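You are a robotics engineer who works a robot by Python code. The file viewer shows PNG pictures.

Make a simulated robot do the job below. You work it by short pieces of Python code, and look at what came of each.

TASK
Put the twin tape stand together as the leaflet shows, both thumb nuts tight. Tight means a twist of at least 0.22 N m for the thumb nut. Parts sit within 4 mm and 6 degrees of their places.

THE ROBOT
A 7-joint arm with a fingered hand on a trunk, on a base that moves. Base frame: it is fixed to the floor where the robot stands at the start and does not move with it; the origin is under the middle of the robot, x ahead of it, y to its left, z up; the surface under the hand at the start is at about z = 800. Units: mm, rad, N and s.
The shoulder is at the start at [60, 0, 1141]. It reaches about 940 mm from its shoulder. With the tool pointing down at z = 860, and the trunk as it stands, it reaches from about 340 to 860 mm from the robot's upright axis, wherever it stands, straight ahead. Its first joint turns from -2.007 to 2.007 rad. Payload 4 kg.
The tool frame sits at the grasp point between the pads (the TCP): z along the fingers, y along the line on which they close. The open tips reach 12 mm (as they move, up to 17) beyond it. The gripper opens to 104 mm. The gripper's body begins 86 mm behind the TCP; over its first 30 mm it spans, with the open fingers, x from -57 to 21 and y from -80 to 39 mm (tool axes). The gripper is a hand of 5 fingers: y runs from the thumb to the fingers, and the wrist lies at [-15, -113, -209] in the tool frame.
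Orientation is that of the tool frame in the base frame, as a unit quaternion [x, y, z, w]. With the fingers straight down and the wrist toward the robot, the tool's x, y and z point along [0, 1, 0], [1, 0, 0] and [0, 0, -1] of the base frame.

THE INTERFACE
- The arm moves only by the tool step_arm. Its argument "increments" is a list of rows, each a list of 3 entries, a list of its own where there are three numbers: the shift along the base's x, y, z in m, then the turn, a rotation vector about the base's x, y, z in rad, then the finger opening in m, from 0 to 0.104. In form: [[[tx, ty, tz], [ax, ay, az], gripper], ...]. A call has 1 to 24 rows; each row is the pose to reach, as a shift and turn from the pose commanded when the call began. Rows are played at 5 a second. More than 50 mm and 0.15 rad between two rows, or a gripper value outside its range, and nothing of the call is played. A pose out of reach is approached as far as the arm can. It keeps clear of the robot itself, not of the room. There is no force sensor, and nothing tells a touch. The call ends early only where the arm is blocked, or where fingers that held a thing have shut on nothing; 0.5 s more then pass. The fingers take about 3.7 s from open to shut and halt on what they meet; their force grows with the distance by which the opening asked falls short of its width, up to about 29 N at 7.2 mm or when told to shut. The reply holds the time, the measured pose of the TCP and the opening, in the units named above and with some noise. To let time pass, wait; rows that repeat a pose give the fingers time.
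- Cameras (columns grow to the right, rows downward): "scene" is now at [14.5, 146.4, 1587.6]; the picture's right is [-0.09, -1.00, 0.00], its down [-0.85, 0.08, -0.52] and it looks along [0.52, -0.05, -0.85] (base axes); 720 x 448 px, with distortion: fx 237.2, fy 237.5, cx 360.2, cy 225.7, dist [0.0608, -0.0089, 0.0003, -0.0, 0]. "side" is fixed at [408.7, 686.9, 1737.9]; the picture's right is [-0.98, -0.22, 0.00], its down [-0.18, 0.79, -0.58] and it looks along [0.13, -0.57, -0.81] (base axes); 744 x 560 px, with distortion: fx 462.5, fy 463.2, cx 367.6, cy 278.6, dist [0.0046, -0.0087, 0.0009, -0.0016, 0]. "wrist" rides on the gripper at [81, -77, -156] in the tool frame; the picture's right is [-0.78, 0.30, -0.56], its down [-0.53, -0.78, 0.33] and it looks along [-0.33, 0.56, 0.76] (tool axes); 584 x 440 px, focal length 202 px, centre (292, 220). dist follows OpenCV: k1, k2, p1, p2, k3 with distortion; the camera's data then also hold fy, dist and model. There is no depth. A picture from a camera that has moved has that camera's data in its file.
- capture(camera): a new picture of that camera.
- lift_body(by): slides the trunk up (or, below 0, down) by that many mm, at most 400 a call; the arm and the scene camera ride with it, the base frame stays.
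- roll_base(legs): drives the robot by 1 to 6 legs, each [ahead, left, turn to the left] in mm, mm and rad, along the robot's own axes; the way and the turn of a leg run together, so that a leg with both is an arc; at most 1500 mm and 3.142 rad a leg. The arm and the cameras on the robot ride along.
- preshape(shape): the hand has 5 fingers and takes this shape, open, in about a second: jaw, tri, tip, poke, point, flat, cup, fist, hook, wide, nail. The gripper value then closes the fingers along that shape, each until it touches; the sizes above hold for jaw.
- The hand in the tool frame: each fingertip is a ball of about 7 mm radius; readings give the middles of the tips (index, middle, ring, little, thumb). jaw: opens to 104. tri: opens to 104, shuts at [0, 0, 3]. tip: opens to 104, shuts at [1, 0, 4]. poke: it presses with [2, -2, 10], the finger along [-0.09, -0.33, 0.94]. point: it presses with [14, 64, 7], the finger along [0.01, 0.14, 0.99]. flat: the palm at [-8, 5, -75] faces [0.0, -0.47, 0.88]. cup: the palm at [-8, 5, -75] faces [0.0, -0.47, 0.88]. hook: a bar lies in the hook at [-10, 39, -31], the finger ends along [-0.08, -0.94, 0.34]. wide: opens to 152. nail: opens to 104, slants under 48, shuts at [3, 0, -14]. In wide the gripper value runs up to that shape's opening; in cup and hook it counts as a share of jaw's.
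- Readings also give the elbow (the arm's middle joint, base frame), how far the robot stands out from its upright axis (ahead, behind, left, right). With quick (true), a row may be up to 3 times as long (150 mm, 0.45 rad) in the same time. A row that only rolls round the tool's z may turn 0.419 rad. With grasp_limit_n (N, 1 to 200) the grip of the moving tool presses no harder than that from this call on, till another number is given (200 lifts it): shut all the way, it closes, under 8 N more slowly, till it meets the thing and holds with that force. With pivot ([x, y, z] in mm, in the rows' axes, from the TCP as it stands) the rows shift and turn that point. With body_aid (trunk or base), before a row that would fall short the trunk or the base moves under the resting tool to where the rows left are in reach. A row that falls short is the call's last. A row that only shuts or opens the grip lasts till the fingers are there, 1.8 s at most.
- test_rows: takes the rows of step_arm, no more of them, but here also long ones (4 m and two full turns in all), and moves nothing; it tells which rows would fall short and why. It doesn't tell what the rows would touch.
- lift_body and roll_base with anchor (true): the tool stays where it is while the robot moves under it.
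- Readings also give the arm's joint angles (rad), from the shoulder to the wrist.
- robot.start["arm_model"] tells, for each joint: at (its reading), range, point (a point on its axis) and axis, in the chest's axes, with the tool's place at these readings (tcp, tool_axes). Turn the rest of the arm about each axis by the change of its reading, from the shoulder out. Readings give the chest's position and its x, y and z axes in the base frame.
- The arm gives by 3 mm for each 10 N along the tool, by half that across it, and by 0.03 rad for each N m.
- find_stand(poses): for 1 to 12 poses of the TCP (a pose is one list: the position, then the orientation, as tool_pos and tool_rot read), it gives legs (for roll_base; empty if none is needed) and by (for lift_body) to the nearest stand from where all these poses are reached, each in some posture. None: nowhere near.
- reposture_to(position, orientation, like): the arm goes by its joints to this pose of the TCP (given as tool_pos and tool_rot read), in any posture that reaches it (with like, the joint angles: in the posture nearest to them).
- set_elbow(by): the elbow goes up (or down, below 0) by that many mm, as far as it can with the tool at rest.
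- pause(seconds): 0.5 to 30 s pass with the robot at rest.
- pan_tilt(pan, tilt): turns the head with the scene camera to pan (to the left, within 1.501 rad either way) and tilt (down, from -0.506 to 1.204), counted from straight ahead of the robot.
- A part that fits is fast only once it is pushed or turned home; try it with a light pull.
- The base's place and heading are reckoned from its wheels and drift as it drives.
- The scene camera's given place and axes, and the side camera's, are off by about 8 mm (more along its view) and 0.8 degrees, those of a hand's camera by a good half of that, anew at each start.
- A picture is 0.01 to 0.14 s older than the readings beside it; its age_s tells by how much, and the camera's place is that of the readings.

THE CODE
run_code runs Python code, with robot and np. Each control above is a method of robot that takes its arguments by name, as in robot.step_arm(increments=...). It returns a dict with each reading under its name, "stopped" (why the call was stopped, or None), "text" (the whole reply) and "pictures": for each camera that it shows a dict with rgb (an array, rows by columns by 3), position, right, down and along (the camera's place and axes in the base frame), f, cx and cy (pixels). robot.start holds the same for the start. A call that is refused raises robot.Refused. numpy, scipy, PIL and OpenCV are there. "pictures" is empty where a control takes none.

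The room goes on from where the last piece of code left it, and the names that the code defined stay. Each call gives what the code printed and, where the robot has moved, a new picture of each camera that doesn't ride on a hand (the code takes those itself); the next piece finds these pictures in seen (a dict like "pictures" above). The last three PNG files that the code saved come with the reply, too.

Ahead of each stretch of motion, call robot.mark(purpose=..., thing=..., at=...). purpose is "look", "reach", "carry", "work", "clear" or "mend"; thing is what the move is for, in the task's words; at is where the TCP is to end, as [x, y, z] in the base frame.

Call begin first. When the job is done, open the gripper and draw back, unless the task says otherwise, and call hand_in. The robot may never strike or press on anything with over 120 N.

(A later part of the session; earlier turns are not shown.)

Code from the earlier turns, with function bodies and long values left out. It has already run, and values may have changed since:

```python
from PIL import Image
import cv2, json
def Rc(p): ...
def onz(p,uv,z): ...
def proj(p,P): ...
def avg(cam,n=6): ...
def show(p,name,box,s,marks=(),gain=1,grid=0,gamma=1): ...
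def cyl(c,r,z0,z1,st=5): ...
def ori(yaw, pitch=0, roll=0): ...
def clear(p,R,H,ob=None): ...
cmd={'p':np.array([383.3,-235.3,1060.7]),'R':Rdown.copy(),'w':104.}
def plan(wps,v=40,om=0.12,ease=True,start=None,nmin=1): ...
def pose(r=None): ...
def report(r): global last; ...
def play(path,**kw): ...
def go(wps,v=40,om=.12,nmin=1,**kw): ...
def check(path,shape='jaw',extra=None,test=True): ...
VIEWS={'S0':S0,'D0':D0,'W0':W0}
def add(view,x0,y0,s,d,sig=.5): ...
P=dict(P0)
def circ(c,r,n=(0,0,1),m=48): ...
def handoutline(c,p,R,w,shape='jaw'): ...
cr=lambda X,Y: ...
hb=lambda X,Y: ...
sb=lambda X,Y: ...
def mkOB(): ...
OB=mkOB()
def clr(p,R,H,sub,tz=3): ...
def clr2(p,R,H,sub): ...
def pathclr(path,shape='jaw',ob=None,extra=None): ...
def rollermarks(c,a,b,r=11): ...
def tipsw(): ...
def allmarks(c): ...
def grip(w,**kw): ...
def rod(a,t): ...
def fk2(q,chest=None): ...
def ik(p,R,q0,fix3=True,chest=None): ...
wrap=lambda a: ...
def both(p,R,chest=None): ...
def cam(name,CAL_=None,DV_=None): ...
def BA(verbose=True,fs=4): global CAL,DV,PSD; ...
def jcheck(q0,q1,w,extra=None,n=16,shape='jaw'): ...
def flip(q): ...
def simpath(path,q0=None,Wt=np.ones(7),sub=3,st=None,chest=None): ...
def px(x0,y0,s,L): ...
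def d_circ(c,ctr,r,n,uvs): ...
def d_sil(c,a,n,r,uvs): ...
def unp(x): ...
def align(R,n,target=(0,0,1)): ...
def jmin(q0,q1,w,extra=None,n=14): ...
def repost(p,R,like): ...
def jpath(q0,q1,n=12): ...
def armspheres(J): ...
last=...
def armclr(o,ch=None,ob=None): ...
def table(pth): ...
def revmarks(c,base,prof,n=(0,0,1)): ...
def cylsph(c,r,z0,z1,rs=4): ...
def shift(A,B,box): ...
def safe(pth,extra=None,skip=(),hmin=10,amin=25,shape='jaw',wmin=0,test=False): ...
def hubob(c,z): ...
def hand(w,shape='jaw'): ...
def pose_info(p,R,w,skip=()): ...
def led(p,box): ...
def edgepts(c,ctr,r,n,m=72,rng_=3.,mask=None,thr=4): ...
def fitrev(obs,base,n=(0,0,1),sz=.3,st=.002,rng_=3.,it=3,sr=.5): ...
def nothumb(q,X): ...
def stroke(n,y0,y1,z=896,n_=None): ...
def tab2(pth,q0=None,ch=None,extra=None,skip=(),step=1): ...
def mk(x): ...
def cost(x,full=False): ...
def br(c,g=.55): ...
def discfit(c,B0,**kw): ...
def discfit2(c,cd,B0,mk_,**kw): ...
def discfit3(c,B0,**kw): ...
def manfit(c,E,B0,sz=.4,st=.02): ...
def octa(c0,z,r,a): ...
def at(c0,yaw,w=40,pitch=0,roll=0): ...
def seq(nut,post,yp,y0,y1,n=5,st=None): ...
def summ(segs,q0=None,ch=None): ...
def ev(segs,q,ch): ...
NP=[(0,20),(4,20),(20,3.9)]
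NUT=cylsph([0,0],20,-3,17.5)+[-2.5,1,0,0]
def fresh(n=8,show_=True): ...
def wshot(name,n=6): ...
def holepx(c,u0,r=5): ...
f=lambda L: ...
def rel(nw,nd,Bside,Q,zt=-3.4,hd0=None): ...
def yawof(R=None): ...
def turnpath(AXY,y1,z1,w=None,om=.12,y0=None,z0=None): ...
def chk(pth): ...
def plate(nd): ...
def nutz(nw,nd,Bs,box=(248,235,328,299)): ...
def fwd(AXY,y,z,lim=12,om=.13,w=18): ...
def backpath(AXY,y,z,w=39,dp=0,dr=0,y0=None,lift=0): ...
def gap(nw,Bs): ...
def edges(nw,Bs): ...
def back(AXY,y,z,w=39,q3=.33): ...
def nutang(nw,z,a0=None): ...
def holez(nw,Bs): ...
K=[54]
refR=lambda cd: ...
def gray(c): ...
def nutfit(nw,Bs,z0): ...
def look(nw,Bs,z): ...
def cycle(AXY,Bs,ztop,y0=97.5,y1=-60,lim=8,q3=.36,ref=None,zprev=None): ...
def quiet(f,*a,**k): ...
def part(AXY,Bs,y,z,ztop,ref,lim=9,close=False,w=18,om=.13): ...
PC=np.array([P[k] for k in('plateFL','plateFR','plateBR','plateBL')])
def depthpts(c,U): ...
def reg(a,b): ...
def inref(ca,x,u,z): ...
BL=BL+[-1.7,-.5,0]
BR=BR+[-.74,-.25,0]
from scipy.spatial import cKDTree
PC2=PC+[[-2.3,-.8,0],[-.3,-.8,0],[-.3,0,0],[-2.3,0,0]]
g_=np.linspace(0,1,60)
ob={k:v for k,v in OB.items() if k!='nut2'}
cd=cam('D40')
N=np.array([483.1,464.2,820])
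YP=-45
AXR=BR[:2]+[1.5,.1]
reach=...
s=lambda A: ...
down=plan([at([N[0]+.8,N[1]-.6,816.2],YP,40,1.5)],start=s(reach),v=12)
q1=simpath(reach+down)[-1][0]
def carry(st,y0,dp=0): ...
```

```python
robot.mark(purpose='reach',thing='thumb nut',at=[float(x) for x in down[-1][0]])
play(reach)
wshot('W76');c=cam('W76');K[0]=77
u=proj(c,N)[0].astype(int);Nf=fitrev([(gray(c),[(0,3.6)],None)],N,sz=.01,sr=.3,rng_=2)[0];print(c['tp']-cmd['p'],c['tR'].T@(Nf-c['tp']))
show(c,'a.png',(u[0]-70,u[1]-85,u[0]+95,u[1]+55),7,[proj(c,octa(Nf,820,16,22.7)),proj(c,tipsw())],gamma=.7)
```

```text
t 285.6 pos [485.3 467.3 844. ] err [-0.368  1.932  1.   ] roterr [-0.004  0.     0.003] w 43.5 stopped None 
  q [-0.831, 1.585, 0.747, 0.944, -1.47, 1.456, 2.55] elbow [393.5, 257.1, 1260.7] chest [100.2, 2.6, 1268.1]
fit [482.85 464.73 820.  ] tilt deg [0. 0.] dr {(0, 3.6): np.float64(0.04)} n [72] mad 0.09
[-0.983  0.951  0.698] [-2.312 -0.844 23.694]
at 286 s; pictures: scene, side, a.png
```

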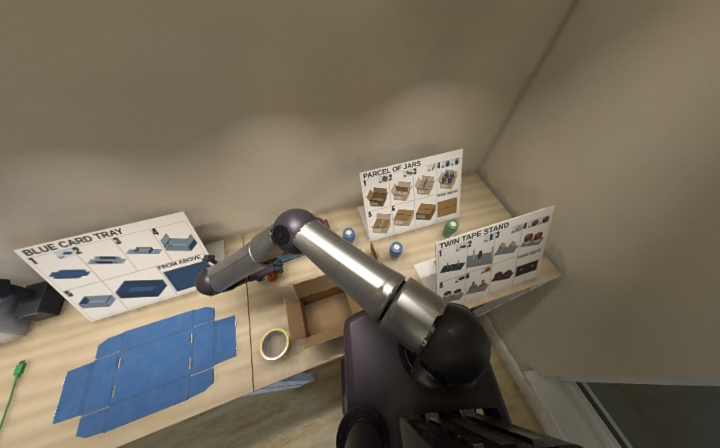

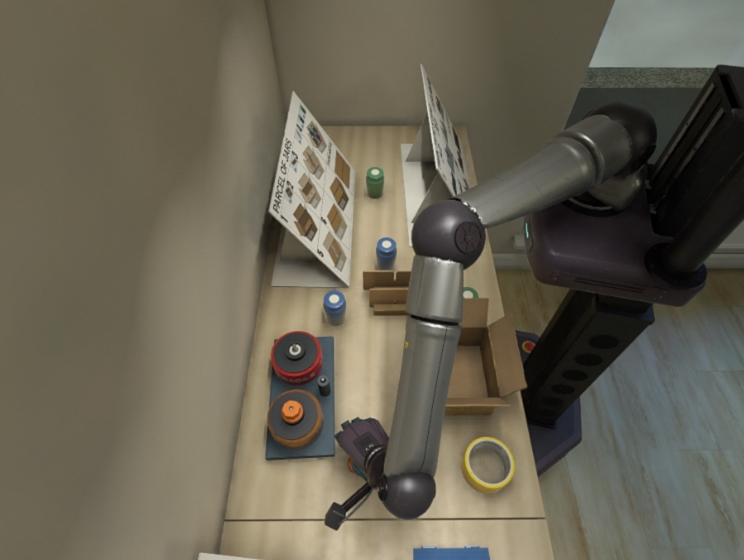

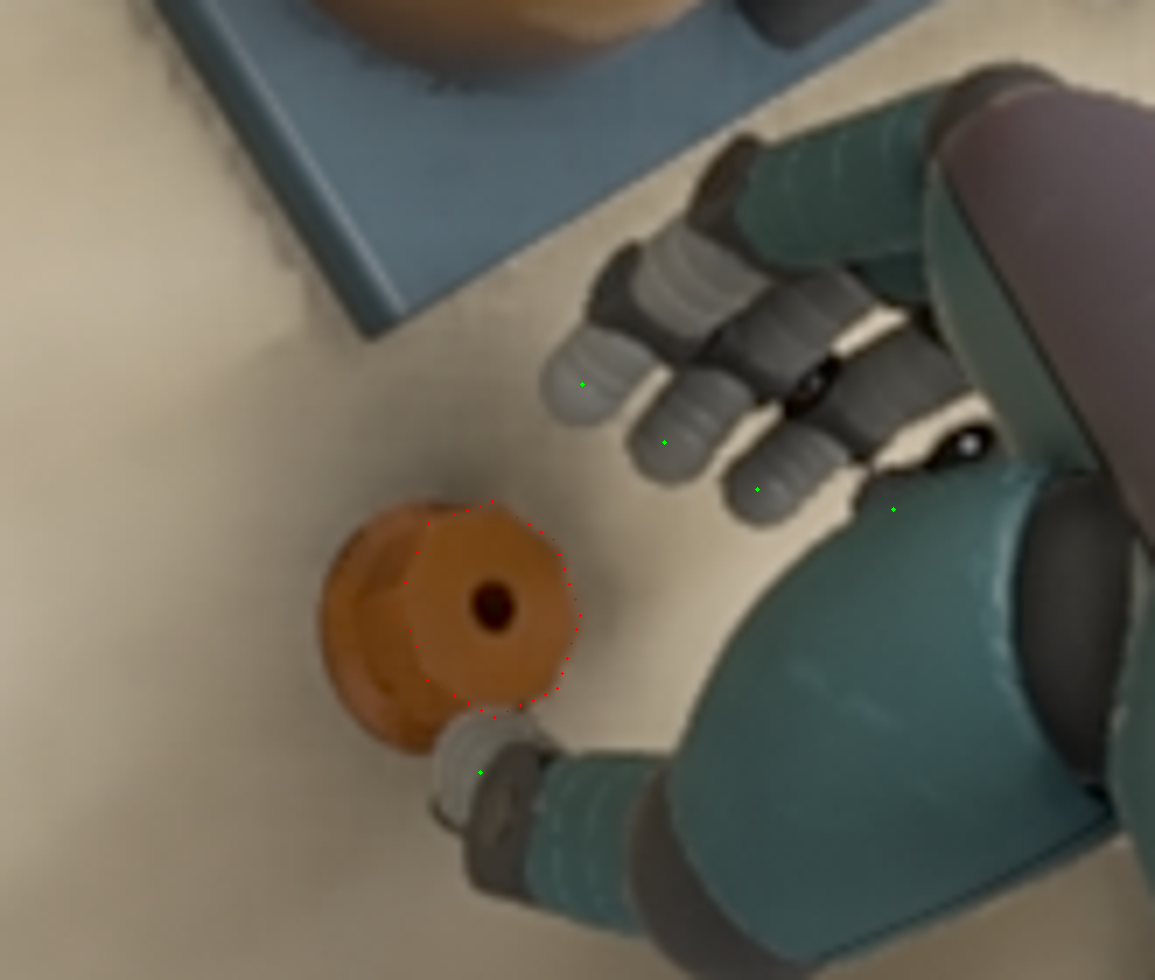

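```python
VIEWS['D76']=avg('side',10);BR=quiet(fitrev,[(br(cam('D76')),[(0,11)],None)],BR,rng_=3)[0];print(BR)
go([(np.r_[cmd['p'][:2]+[-.3,.3],816.0],cmd['R'],40)],v=12)
grip(18,grasp_limit_n=12)
wshot('W77');c=cam('W77');K[0]=78
Nf=fitrev([(gray(c),[(0,3.6)],None)],onz(c,holepx(c,[299,263.5],5.5),820),sz=.01,sr=.3,rng_=2)[0];tN=c['tR'].T@(Nf-c['tp']);print(tN,proj(c,Nf))
show(c,'a.png',(248,215,358,315),10,[proj(c,octa(Nf,820,16,22.7)),proj(c,tipsw())]+revmarks(c,Nf-[0,0,20],NP),gamma=.7)
```

```text
[654.183 293.146 881.704]
t 286.9 pos [483.6 466.8 815.8] err [-1.768  1.132 -0.2  ] roterr [-0.004  0.     0.003] w 39.0 stopped None 
  q [-0.859, 1.646, 0.726, 0.874, -1.47, 1.426, 2.539] elbow [384.4, 263.8, 1241.5] chest [100.2, 2.7, 1268.1]
t 288.0 pos [483.7 466.7 815.6] err [-1.668  1.032 -0.4  ] roterr [-0.001  0.002  0.003] w 22.7 stopped None 
  q [-0.859, 1.646, 0.726, 0.874, -1.47, 1.426, 2.539] elbow [384.4, 263.8, 1241.5] chest [100.2, 2.6, 1268.1]
  tips [[6.0, 19.0, 3.8], [-11.6, 19.5, 3.6], [-29.1, 13.7, 1.2], [-42.5, 15.9, -11.1], [0.8, -18.9, 3.0]]
fit [482.78 464.02 820.  ] tilt deg [ 0. -0.] dr {(0, 3.6): np.float64(0.14)} n [72] mad 0.08
[-3.142  1.635 -3.83 ] [[299.606 262.965]]
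at 288 s; pictures: scene, side, a.png
```

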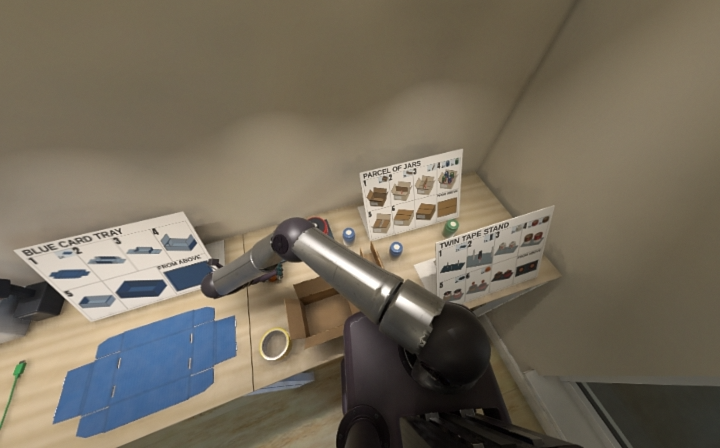

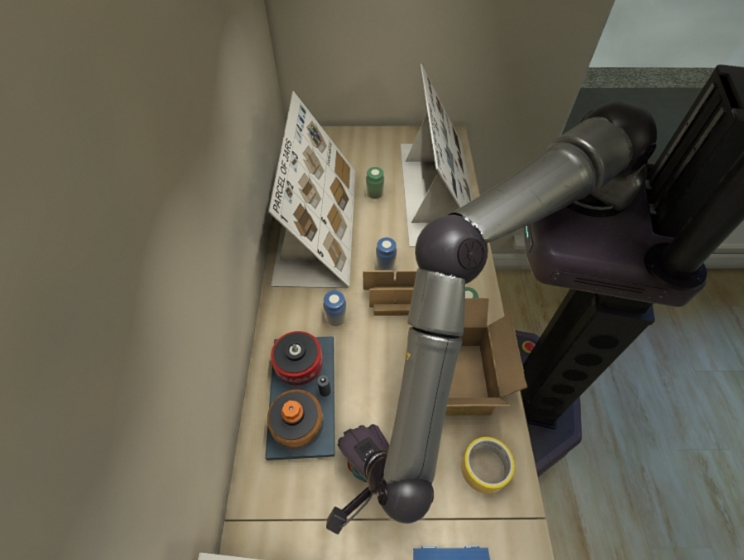

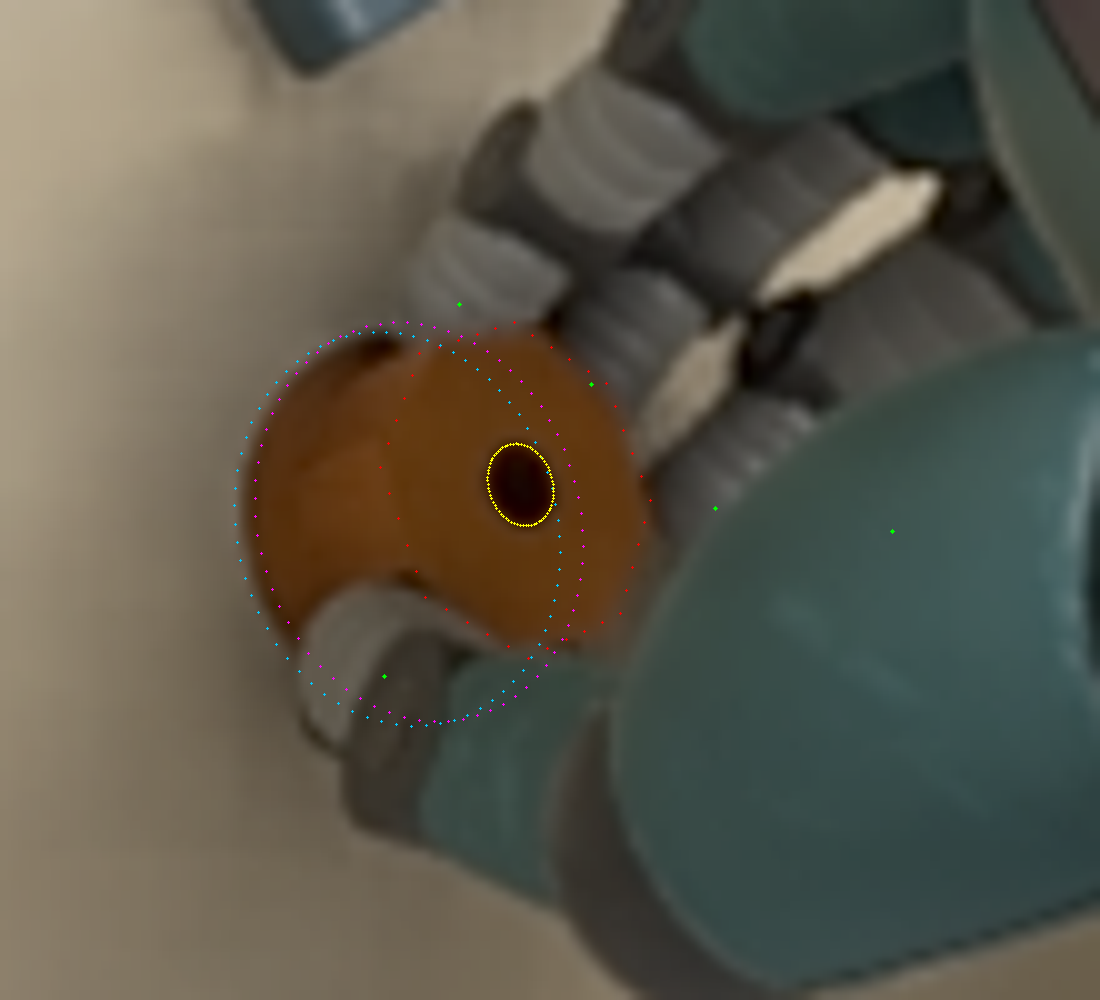

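```python
CEN=np.array([-3.1,1.0,0.]);OB.pop('nut2')
pth=carry(cmd,90,-1)
for p,R,w_ in pth: print(p.round(),round(yawof(R)),clr2(p,R,np.vstack([hand(24),NUT]),OB))
assert safe(pth,extra=NUT,skip=('postRtop','hubR'),wmin=24)
robot.mark(purpose='carry',thing='thumb nut',at=[float(pth[-1][0][0]),float(pth[-1][0][1]),904.])
play(pth)
wshot('W78');c=cam('W78');VIEWS['D78']=avg('side',10);K[0]=79
show(c,'b.png',(248,240,318,296),18,[],gamma=.6)
show(cam('D78'),'a.png',(265,320,325,380),14,revmarks(cam('D78'),BR,[(0,11),(28,20),(48,3.9)]),gamma=.7)
```

```text
[485. 466. 832.] -43 (21.6, 'plate')
[485. 466. 863.] -38 (40.8, 'plate')
[487. 464. 887.] -30 (58.4, 'rollL')
[493. 458. 907.] -22 (63.5, 'rollL')
[500. 450. 922.] -14 (64.3, 'rollL')
[508. 442. 930.] -6 (62.2, 'rollL')
[517. 432. 935.] 2 (58.6, 'nutL')
[529. 420. 939.] 10 (50.4, 'nutL')
[542. 407. 942.] 17 (43.3, 'nutL')
[556. 393. 944.] 25 (38.1, 'nutL')
[569. 379. 946.] 33 (36.5, 'nutL')
[581. 367. 946.] 41 (37.6, 'nutL')
[592. 355. 946.] 49 (41.3, 'nutL')
[603. 343. 945.] 57 (47.3, 'nutL')
[614. 332. 944.] 65 (39.9, 'postRtop')
[626. 320. 941.] 73 (27.8, 'postRtop')
[637. 308. 939.] 81 (19.8, 'postRtop')
[647. 298. 935.] 87 (16.5, 'postRtop')
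[653. 292. 926.] 90 (11.8, 'postRtop')
19 rows arm (78.8, 'wall') hand (21.6, 'plate') limit 0.17 err 0.001 q [-0.04  1.22  0.46  1.32 -2.69 -0.55  1.37] elbow [ 488.   16. 1388.]
t 292.5 pos [651.2 295.2 925.3] err [-1.378  2.955 -0.674] roterr [-0.002  0.     0.   ] w 22.3 stopped None 
  q [-0.134, 1.178, 0.314, 1.328, -2.457, -0.592, 1.239] elbow [476.3, 42.7, 1398.8] chest [101.3, 0.2, 1266.9]
at 292 s; pictures: scene, side, b.png, a.png
```

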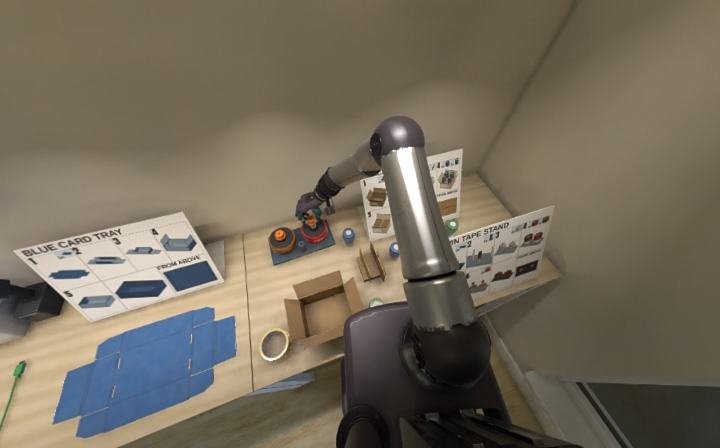

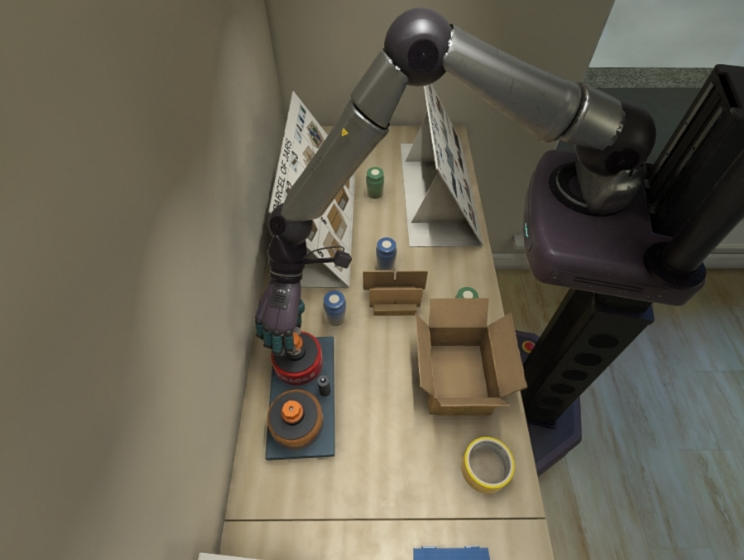

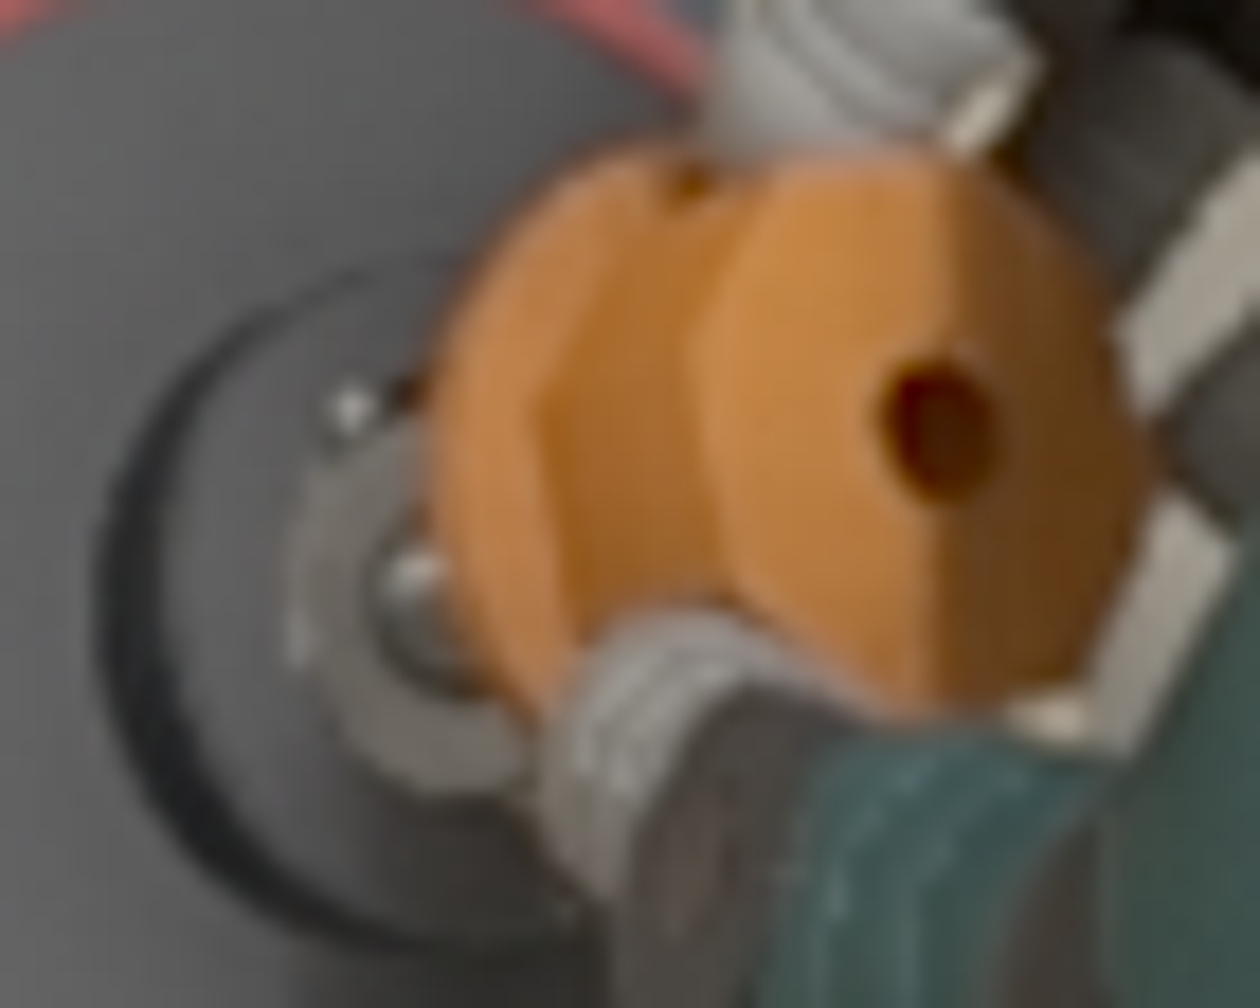

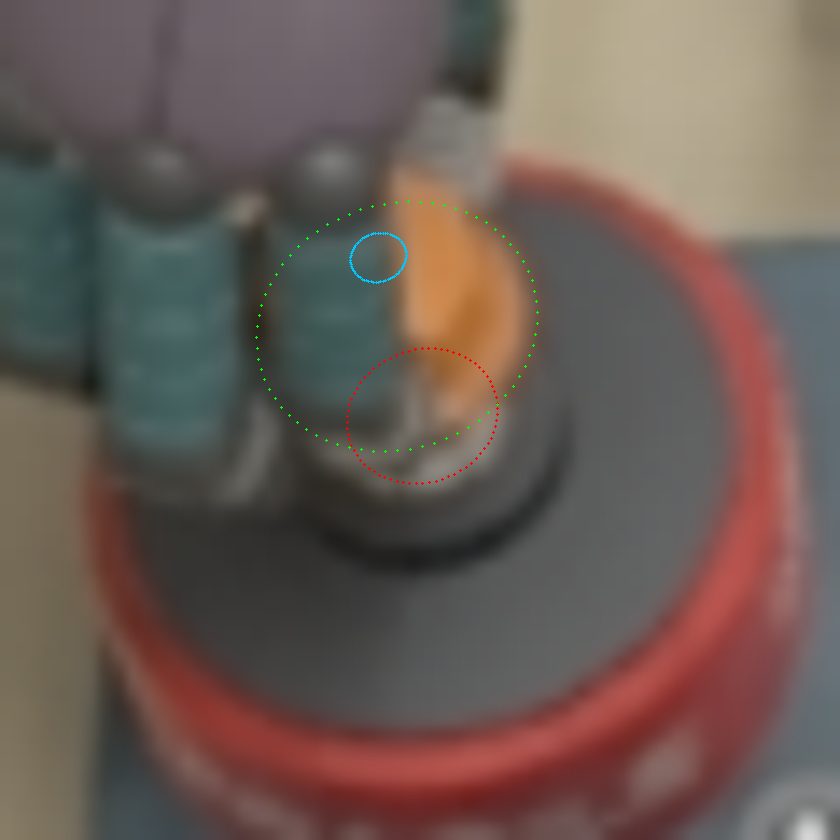

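```python
QR=BR[:2]+[.5,.7]
Bc,_=manfit(c,[(0,20.5,f([(290,305),(225,375),(178,470),(160,580),(175,690),(220,795),(290,880),(380,940)]))],[*QR,881.7],st=.002,sz=.05)
Bb,_=manfit(c,[(0,11.5,f([(400,420),(335,462),(298,540),(295,630),(322,715),(380,775),(440,797),(495,792)]))],[*QR,881.7],st=.002,sz=.05)
Bi,_=manfit(c,[(0,6,f([(395,535),(370,585),(378,645),(415,690),(465,703)]))],[*QR,881.7],st=.002,sz=.05)
Bl,_=fitrev([(br(c),[(-10.2,20.5)],lambda q,X:q[0]<266 and q[1]>258)],Bc,sz=.05,sr=.05,rng_=2)
zt=c['tp'][2]+3.8
T=fitrev([(gray(c),[(0,3.6)],None)],onz(c,f([(940,430)])[0],zt),sz=.01,sr=.3,rng_=2)[0];print(c['tp'],c['tp']-cmd['p'],c['tR'].T@(T-c['tp']),proj(c,T))
F,_=manfit(c,[(0,20,f([(490,250),(440,345),(422,450),(430,550),(460,640),(505,715)]))],T-[0,0,20],st=.002,sz=.05)
print('tilt',np.degrees((T-F)[:2]/20),'post-nut',(Bb-F)[:2],(Bb-T)[:2])
```

```text
[653.29 293.85 881.7 ] [0. 0.] [ 0.5  0.1 -0.1 -0.1 -0.2 -0.2  0.   0.5  0.   0.   0. ]
[653.15 293.29 881.7 ] [ 0. -0.] [ 0.3  0.2 -0.1 -0.2  0.   0.1  0.2  0.1  0.   0.  -0. ]
[653.26 293.24 881.7 ] [-0. -0.] [-0.1  0.   0.  -0.  -0.1 -0.  -0.  -0. ]
fit [653.41 294.63 881.7 ] tilt deg [ 0. -0.] dr {(-10.2, 20.5): np.float64(0.0)} n [26] mad 0.08
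fit [654.59 295.85 929.97] tilt deg [-0. -0.] dr {(0, 3.6): np.float64(0.13)} n [72] mad 0.13
[651.136 294.649 926.173] [-1.442  2.404  0.199] [-3.453  1.295 -3.77 ] [[299.717 263.447]]
[654.3  296.22 909.97] [-0.  0.] [-0.1  0.   0.1  0.1  0.  -0.1 -0.  -0.   0. ]
tilt [ 0.839 -1.057] post-nut [-1.148 -2.927] [-1.441 -2.558]
at 292 s; pictures: none, as the robot has not moved
```

```python
ecc=(Bb+Bi)/2-Bl
go([(cmd['p']+[-1.3,-2.0,-8.5],cmd['R'])],v=6)
def off(nw):
    wshot(nw);c=cam(nw);zt=c['tp'][2]+3.8
    Bl,_=fitrev([(br(c),[(-10.2,20.5)],lambda q,X:q[0]<268 and q[1]>258)],[653.8,294.6,881.7],sz=.05,sr=.05,rng_=2.5)
    T=fitrev([(gray(c),[(0,3.6)],None)],onz(c,[299.7,263.4],zt),sz=.01,sr=.3,rng_=2)[0];print(c['tp']-cmd['p'],proj(c,T),'post-nut',(Bl+ecc-T)[:2])
    show(c,'b.png',(248,240,318,296),14,revmarks(c,Bl,[(0,20.5),(-10.2,20.5)]),gamma=.6);return (Bl+ecc-T)[:2]
d=off('W79');K[0]=80
```

```text
t 293.6 pos [651.  292.7 917. ] err [-0.278  2.455 -0.474] roterr [-0.002  0.    -0.002] w 23.8 stopped None 
  q [-0.131, 1.197, 0.316, 1.325, -2.452, -0.583, 1.223] elbow [478.7, 44.1, 1394.6] chest [101.4, 0.1, 1266.9]
fit [654.19 294.39 881.7 ] tilt deg [0. 0.] dr {(-10.2, 20.5): np.float64(0.0)} n [21] mad 0.05
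fit [654.97 292.82 921.29] tilt deg [-0. -0.] dr {(0, 3.6): np.float64(0.1)} n [72] mad 0.16
[-0.092  1.441  0.014] [[299.965 263.66 ]] post-nut [-0.983  0.192]
at 294 s; pictures: scene, side, b.png
```

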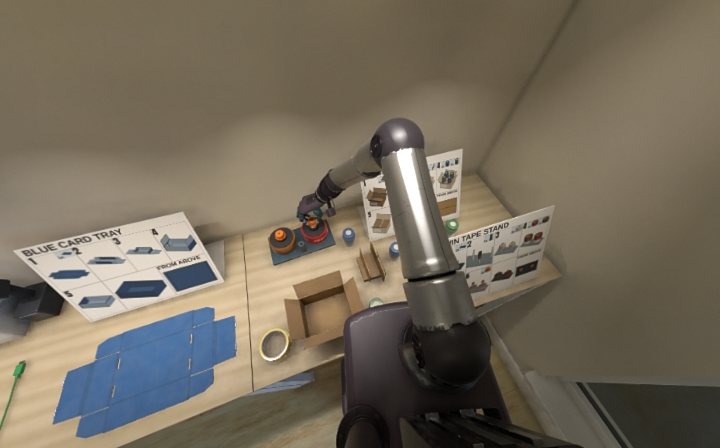

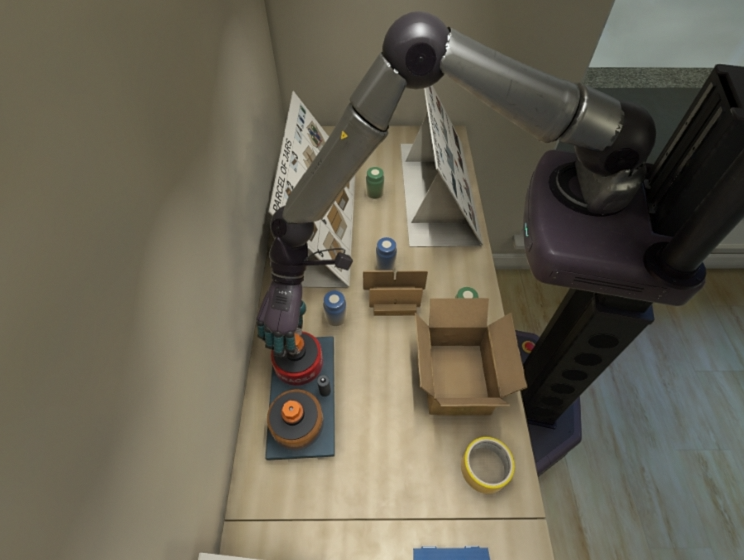

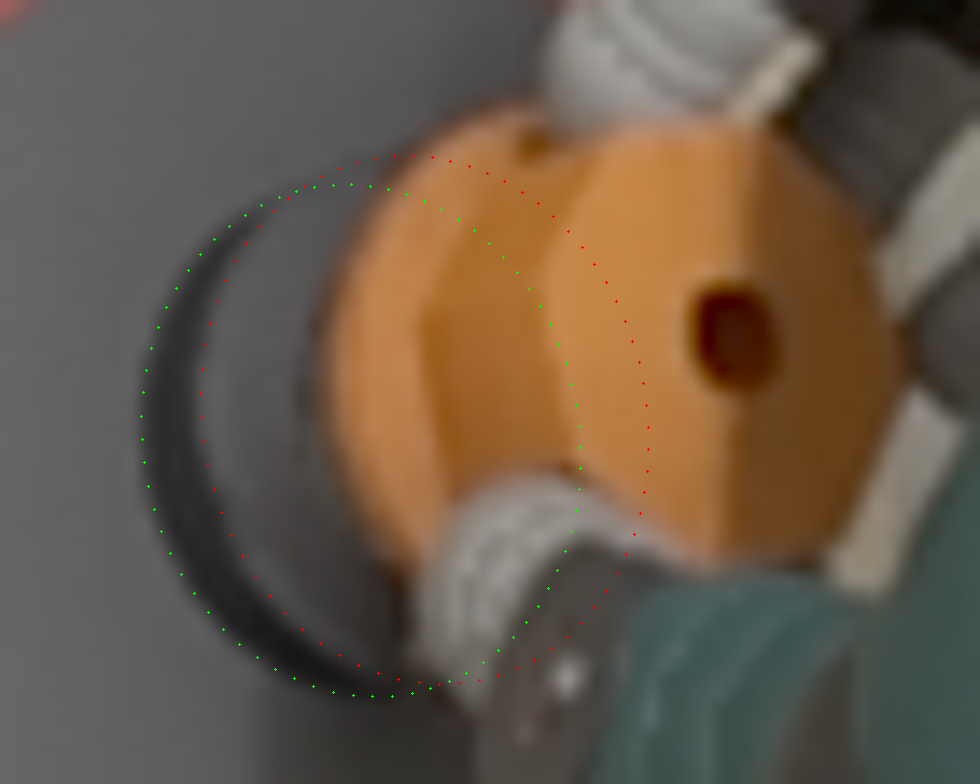

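```python
go([(cmd['p']+[-.7,0,-5],cmd['R'])],v=3.5)
d=off('W80');c=cam('W80');u=holepx(c,[299.8,263.5],5.5);u0=holepx(cam('W79'),[299.8,263.5],5.5);print(u-u0);K[0]=81
if np.abs(u-u0).max()<.35 and c['tp'][2]-cmd['p'][2]<1.5:
    go([(cmd['p']+[0,0,-9.4],cmd['R'])],v=4.5);d=off('W81');K[0]=82;print(holepx(cam('W81'),[299.8,263.5],5.5)-u0)
```

```text
t 294.6 pos [649.7 292.3 913.1] err [-0.878  2.055  0.626] roterr [ 0.002  0.002 -0.002] w 24.3 stopped None 
  q [-0.127, 1.208, 0.318, 1.323, -2.447, -0.576, 1.211] elbow [484.6, 41.6, 1392.1] chest [101.3, 0.2, 1266.9]
fit [653.5  295.37 881.7 ] tilt deg [0. 0.] dr {(-10.2, 20.5): np.float64(0.0)} n [19] mad 0.06
fit [653.06 293.85 916.68] tilt deg [-0. -0.] dr {(0, 3.6): np.float64(0.1)} n [72] mad 0.07
[-1.343  2.066  0.408] [[300.107 263.299]] post-nut [0.237 0.149]
[-0.209 -0.456]
at 295 s; pictures: scene, side, b.png
```

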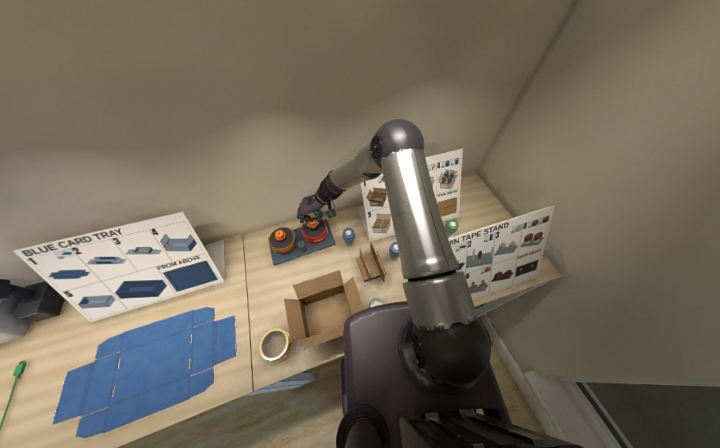

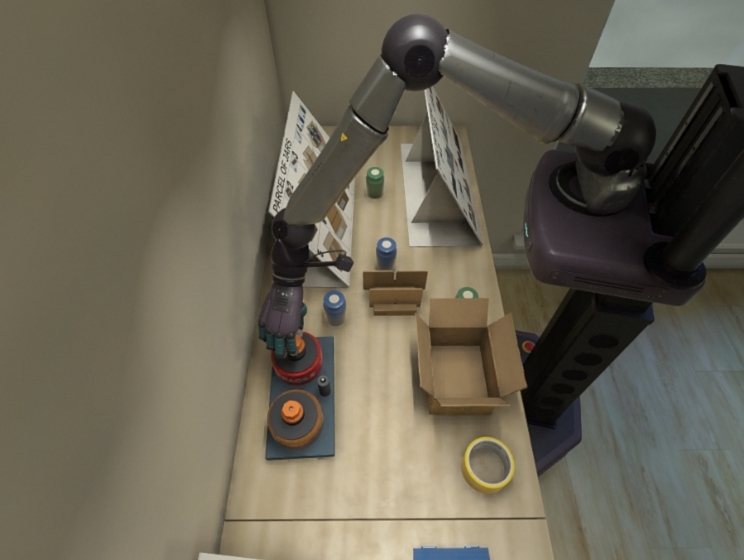

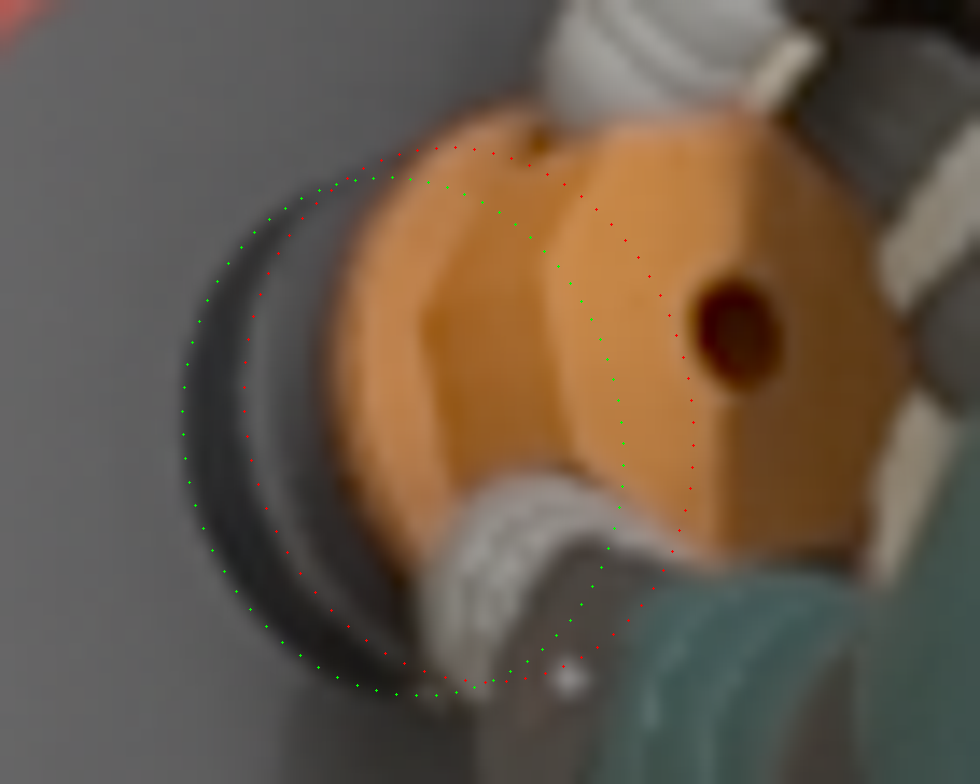

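```python
print(reg('W78','W79'),reg('W79','W80'))
print('left, for comparison',reg('W44','W45'),reg('W45','W46'),reg('W46','W47'))
Image.fromarray(np.hstack([show(cam(k),None,(256,240,318,296),10,[],gamma=.6) for k in ('W79','W80')])).save('a.png')
```

```text
(array([-0.59, -2.4 , -8.7 , -3.64,  4.2 , -1.9 ]), 32933, 0.0129) (array([-1.21,  0.23, -5.14, -0.63,  0.75, -0.07]), 32266, 0.0104)
left, for comparison (array([-0.18,  0.19, -4.98, -2.84,  1.63, -0.03]), 32581, 0.0104) (array([ 0.16,  0.61, -4.31, -2.53,  1.68, -0.4 ]), 32412, 0.0091) (array([ 0.67,  0.39, -3.75, -3.37, -5.68, -1.18]), 32217, 0.0092)
at 295 s; pictures: a.png
```

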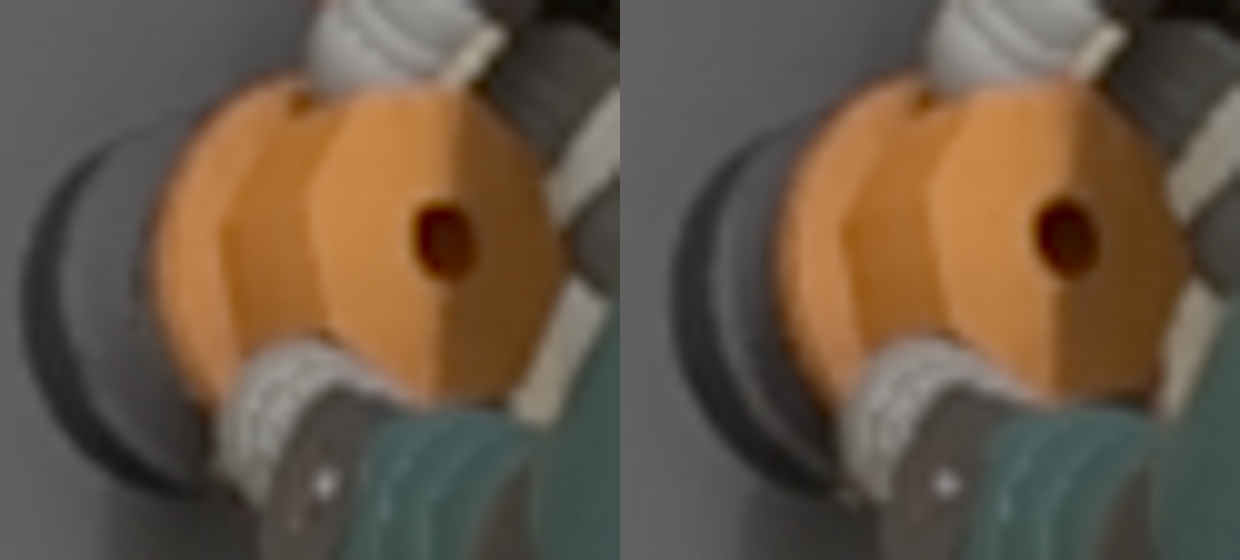

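```python
go([(cmd['p']+[0.1,0,-9.8],cmd['R'])],v=4.5);d=off('W81');K[0]=82;print(reg('W80','W81'))
hw=np.array([300.,263.5]);print(nutfit('W81',BR+[-.7,1,0],909)[:3],(cmd['p']+cmd['R']@CEN))
```

```text
t 296.1 pos [648.9 292.3 904.6] err [-1.778  2.055  1.926] roterr [ 0.002  0.002 -0.002] w 22.4 stopped None 
  q [-0.129, 1.23, 0.316, 1.311, -2.442, -0.572, 1.199] elbow [483.3, 39.8, 1383.2] chest [100.9, 0.1, 1266.9]
fit [653.2  294.86 881.7 ] tilt deg [0. 0.] dr {(-10.2, 20.5): np.float64(0.0)} n [14] mad 0.05
fit [653.02 294.03 907.9 ] tilt deg [ 0. -0.] dr {(0, 3.6): np.float64(0.16)} n [72] mad 0.12
[-2.04   1.543  1.421] [[300.74  262.916]] post-nut [-0.013 -0.543]
(array([ 0.01,  0.3 , -9.45, -2.02,  4.38,  0.37]), 31860, 0.0124)
(907.02, 0.51, 11.0) [653.778 291.245 902.7  ]
at 296 s; pictures: scene, side, b.png
```

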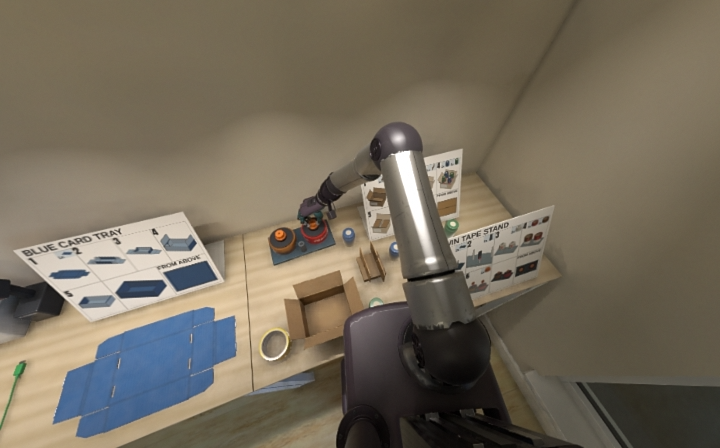

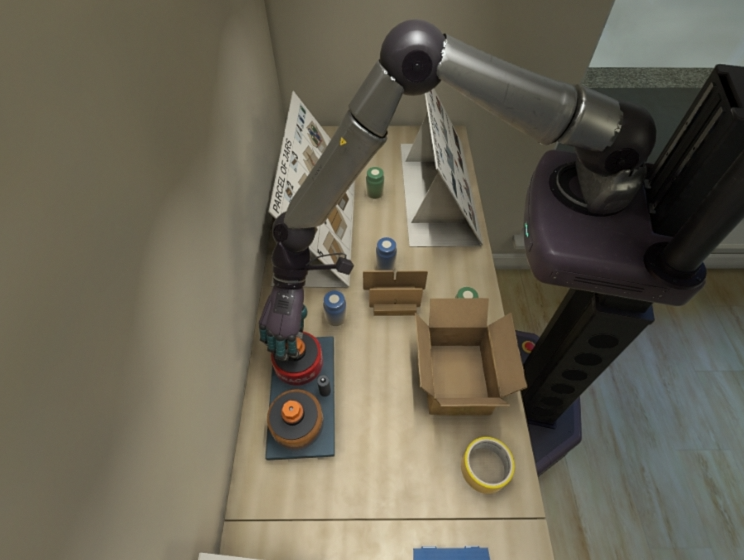

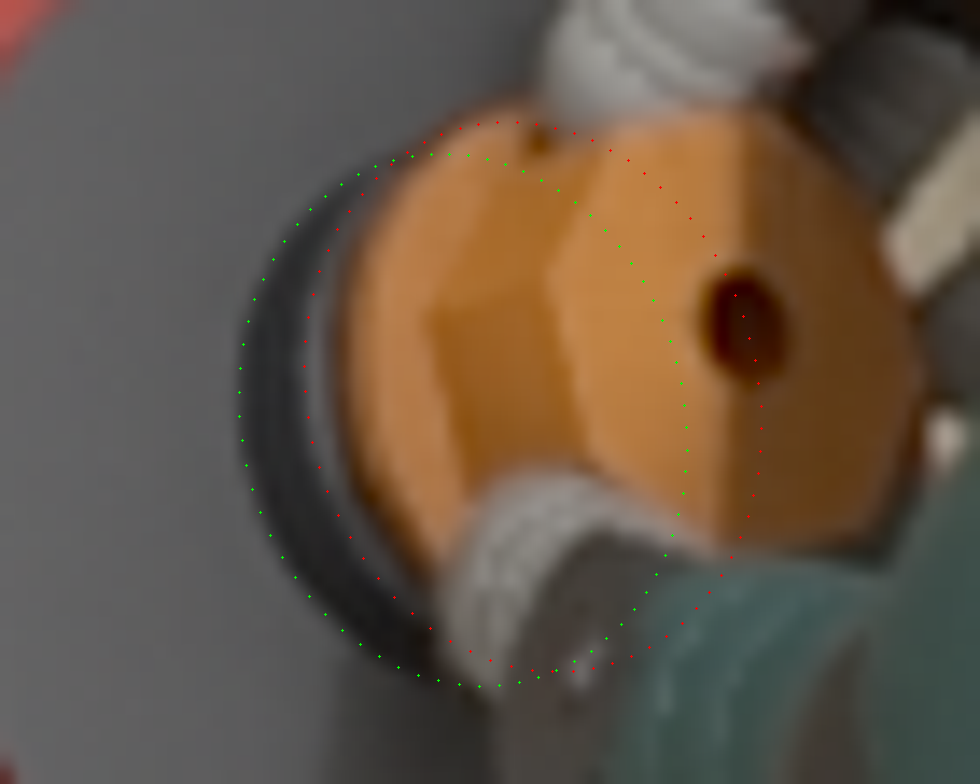

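```python
AX90=np.array([653.9,291.5]);AXm=np.array([654.8,292.5])
_at=at
def axy(A,y): return A(y) if callable(A) else A
AXR=lambda y:AXm+(AX90-AXm)*(y+57)/147
def turnpath(AXY,y1,z1,w=None,om=.12,y0=None,z0=None):
    y0=yawof() if y0 is None else y0;z0=cmd['p'][2] if z0 is None else z0;w=cmd['w'] if w is None else w
    L=abs(np.radians(y1-y0))/om;n=1
    while True:
        k=np.arange(n);prof=np.minimum(1,np.minimum((k+1)/2.,(n-k)/2.5)) if n>1 else np.ones(1)
        if prof.sum()>=L: break
        n+=1
    s=np.cumsum(prof)/prof.sum()
    return [at([*axy(AXY,y0+(y1-y0)*x),z0+(z1-z0)*x],y0+(y1-y0)*x,w,1.5) for x in s]
def backpath(AXY,y,z,w=39,dp=0,dr=0,y0=None,lift=0):
    pth=turnpath(AXY,y,z,w,om=.14,z0=z,y0=y0);y0=yawof() if y0 is None else y0;out=[]
    for p,R,w_ in pth:
        s=np.sin(np.pi*(yawof(R)-y0)/(y-y0));out.append(at([*axy(AXY,yawof(R)),z+s*lift],yawof(R),w,1.5+dp*s,dr*s))
    return out
def refP(cd,base='D76'):
    c0=cam(base);g=lambda c:np.clip(gray(c)['rgb'][...,0]/gray(c)['rgb'][462:475,300:340,0].mean()*200,0,255).astype(np.uint8)
    u=proj(c0,PC2[0]).astype(np.float32);v,_,_=cv2.calcOpticalFlowPyrLK(g(c0),g(cd),u[:,None],None,winSize=(15,15),maxLevel=0)
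    return onz(c0,v[0,0],815.7)-onz(c0,u[0],815.7)
print(refP(cam('D78')),refP(cam('D66')))
fwd(AXR,-57,902.0,lim=12);a,z1=look('W82',BR,908.3);VIEWS['D82']=avg('side',6);print(refP(cam('D82')))
back(AXR,92,903.7,q3=.45);b,z2=look('W83',BR+[-.7,1,0],908.3);K[0]=84
Image.fromarray(np.hstack([a,b])).save('a.png')
```

```text
[-0.575 -1.456  0.   ] [ 0.989 -0.348  0.   ]
maxdq 0.18
23 rows arm (76.1, 'parcel') hand (35.7, 'wall') limit 0.39 err 0.001 q [-0.23  1.59  1.09  1.12 -1.85  1.61  2.41] elbow [ 501.   81. 1259.]
t 301.3 pos [654.6 297.2 902.4] err [-2.255  2.173  0.426] roterr [-0.     0.006 -0.002] w 23.3 stopped None 
  q [-0.236, 1.595, 1.077, 1.122, -1.84, 1.607, 2.414] elbow [497.3, 79.9, 1264.3] chest [100.6, 2.5, 1273.0]
W82 top 908.03 side -1.56 vertex 1.5 in hand 13.5 hole px [300.1 263.5] w 23.3
[-0.642 -1.563  0.   ]
dp 3
maxdq 0.17
21 rows arm (74.0, 'parcel') hand (35.7, 'wall') limit 0.16 err 0.001 q [-0.04  1.29  0.46  1.28 -2.7  -0.56  1.32] elbow [ 496.   16. 1371.]
t 306.7 pos [650.2 291.5 903.6] err [-0.625  1.121 -0.074] roterr [-0.002 -0.003  0.001] w 39.7 stopped None 
  q [-0.127, 1.25, 0.321, 1.286, -2.475, -0.597, 1.192] elbow [486.8, 43.8, 1382.3] chest [100.7, 1.0, 1272.0]
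W83 top 906.4 side 0.54 vertex 1.0 in hand 44.0 hole px [300.4 261.9] w 39.7
at 307 s; pictures: scene, side, a.png
```

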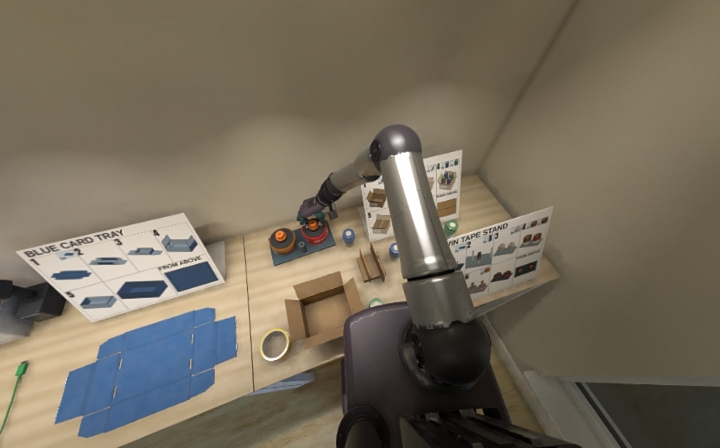

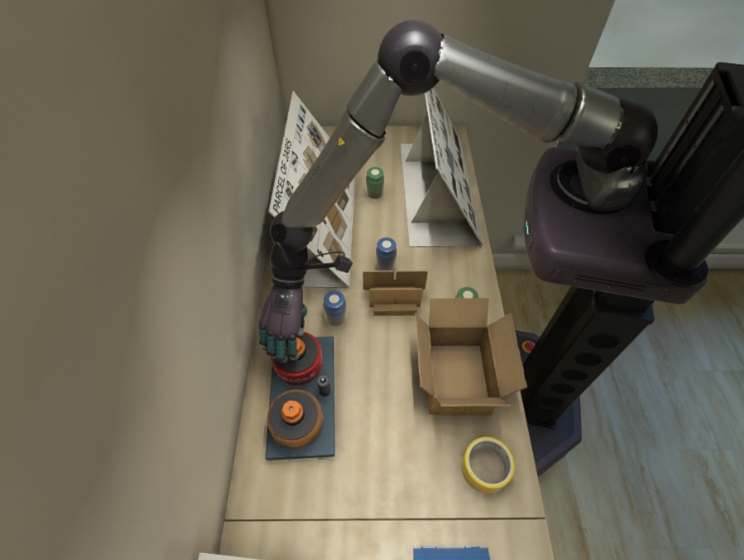

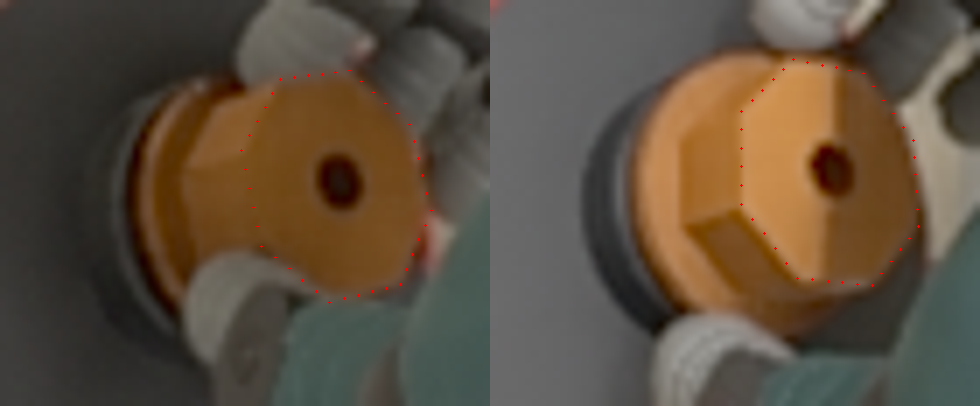

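```python
AX90=np.array([653.6,292.3]);BRs=BR+[-.5,.7,0]
refL=lambda cd:refP(cd,'D82')
def cycleR(ztop,lim=10):
    k=K[0];K[0]+=2
    quiet(fwd,AXR,-57,ztop-.55-5.3,lim=lim);e=pose()[0]-cmd['p']
    print(' fwd',last['t'],e.round(1),last['joint angles'],last['chest position'])
    a,z1=look('W%d'%k,BRs,ztop-.55);VIEWS['D%d'%k]=avg('side',6);m=refL(cam('D%d'%k));print('  plate moved',m.round(2))
    u=holepx(cam('W%d'%k),hw,5.5)
    if np.abs(m).max()>1 or np.linalg.norm(u-hw)>2.5: return np.vstack([a,a]),None
    quiet(back,AXR,94,ztop-.55-4.6,q3=.5)
    print(' back',last['t'],(pose()[0]-cmd['p']).round(1),last['joint angles'])
    b,z=look('W%d'%(k+1),BRs,ztop-.55)
    return np.vstack([a,b]),(z+z1)/2
def runR(n):
    global zm
    ims=[]
    for i in range(n):
        im,z=cycleR(zm+1.0);ims.append(im)
        if z is None: print('stop');break
        dz=zm-z;zm=z;print('== top',round(z,2),'sank',round(dz,2))
        if not .2<dz<1.1 or zm<903.5: break
    Image.fromarray(np.hstack(ims)).save('a.png')
zm=907.2;runR(4)
```

```text
fwd 312.7 [-0.6  1.6  0.4] [-0.229, 1.583, 1.094, 1.134, -1.84, 1.623, 2.41] [99.6, 3.5, 1263.8]
W84 top 908.52 side 0.15 vertex 33.0 in hand 0.0 hole px [300.  262.7] w 24.4
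  plate moved [ 0.02 -0.    0.  ]
 back 318.3 [-0.8  0.5 -0. ] [-0.157, 1.229, 0.278, 1.278, -2.44, -0.646, 1.166]
W85 top 905.93 side 0.43 vertex 36.5 in hand 32.5 hole px [300.2 263.8] w 39.2
== top 907.22 sank -0.02
at 318 s; pictures: scene, side, a.png
```

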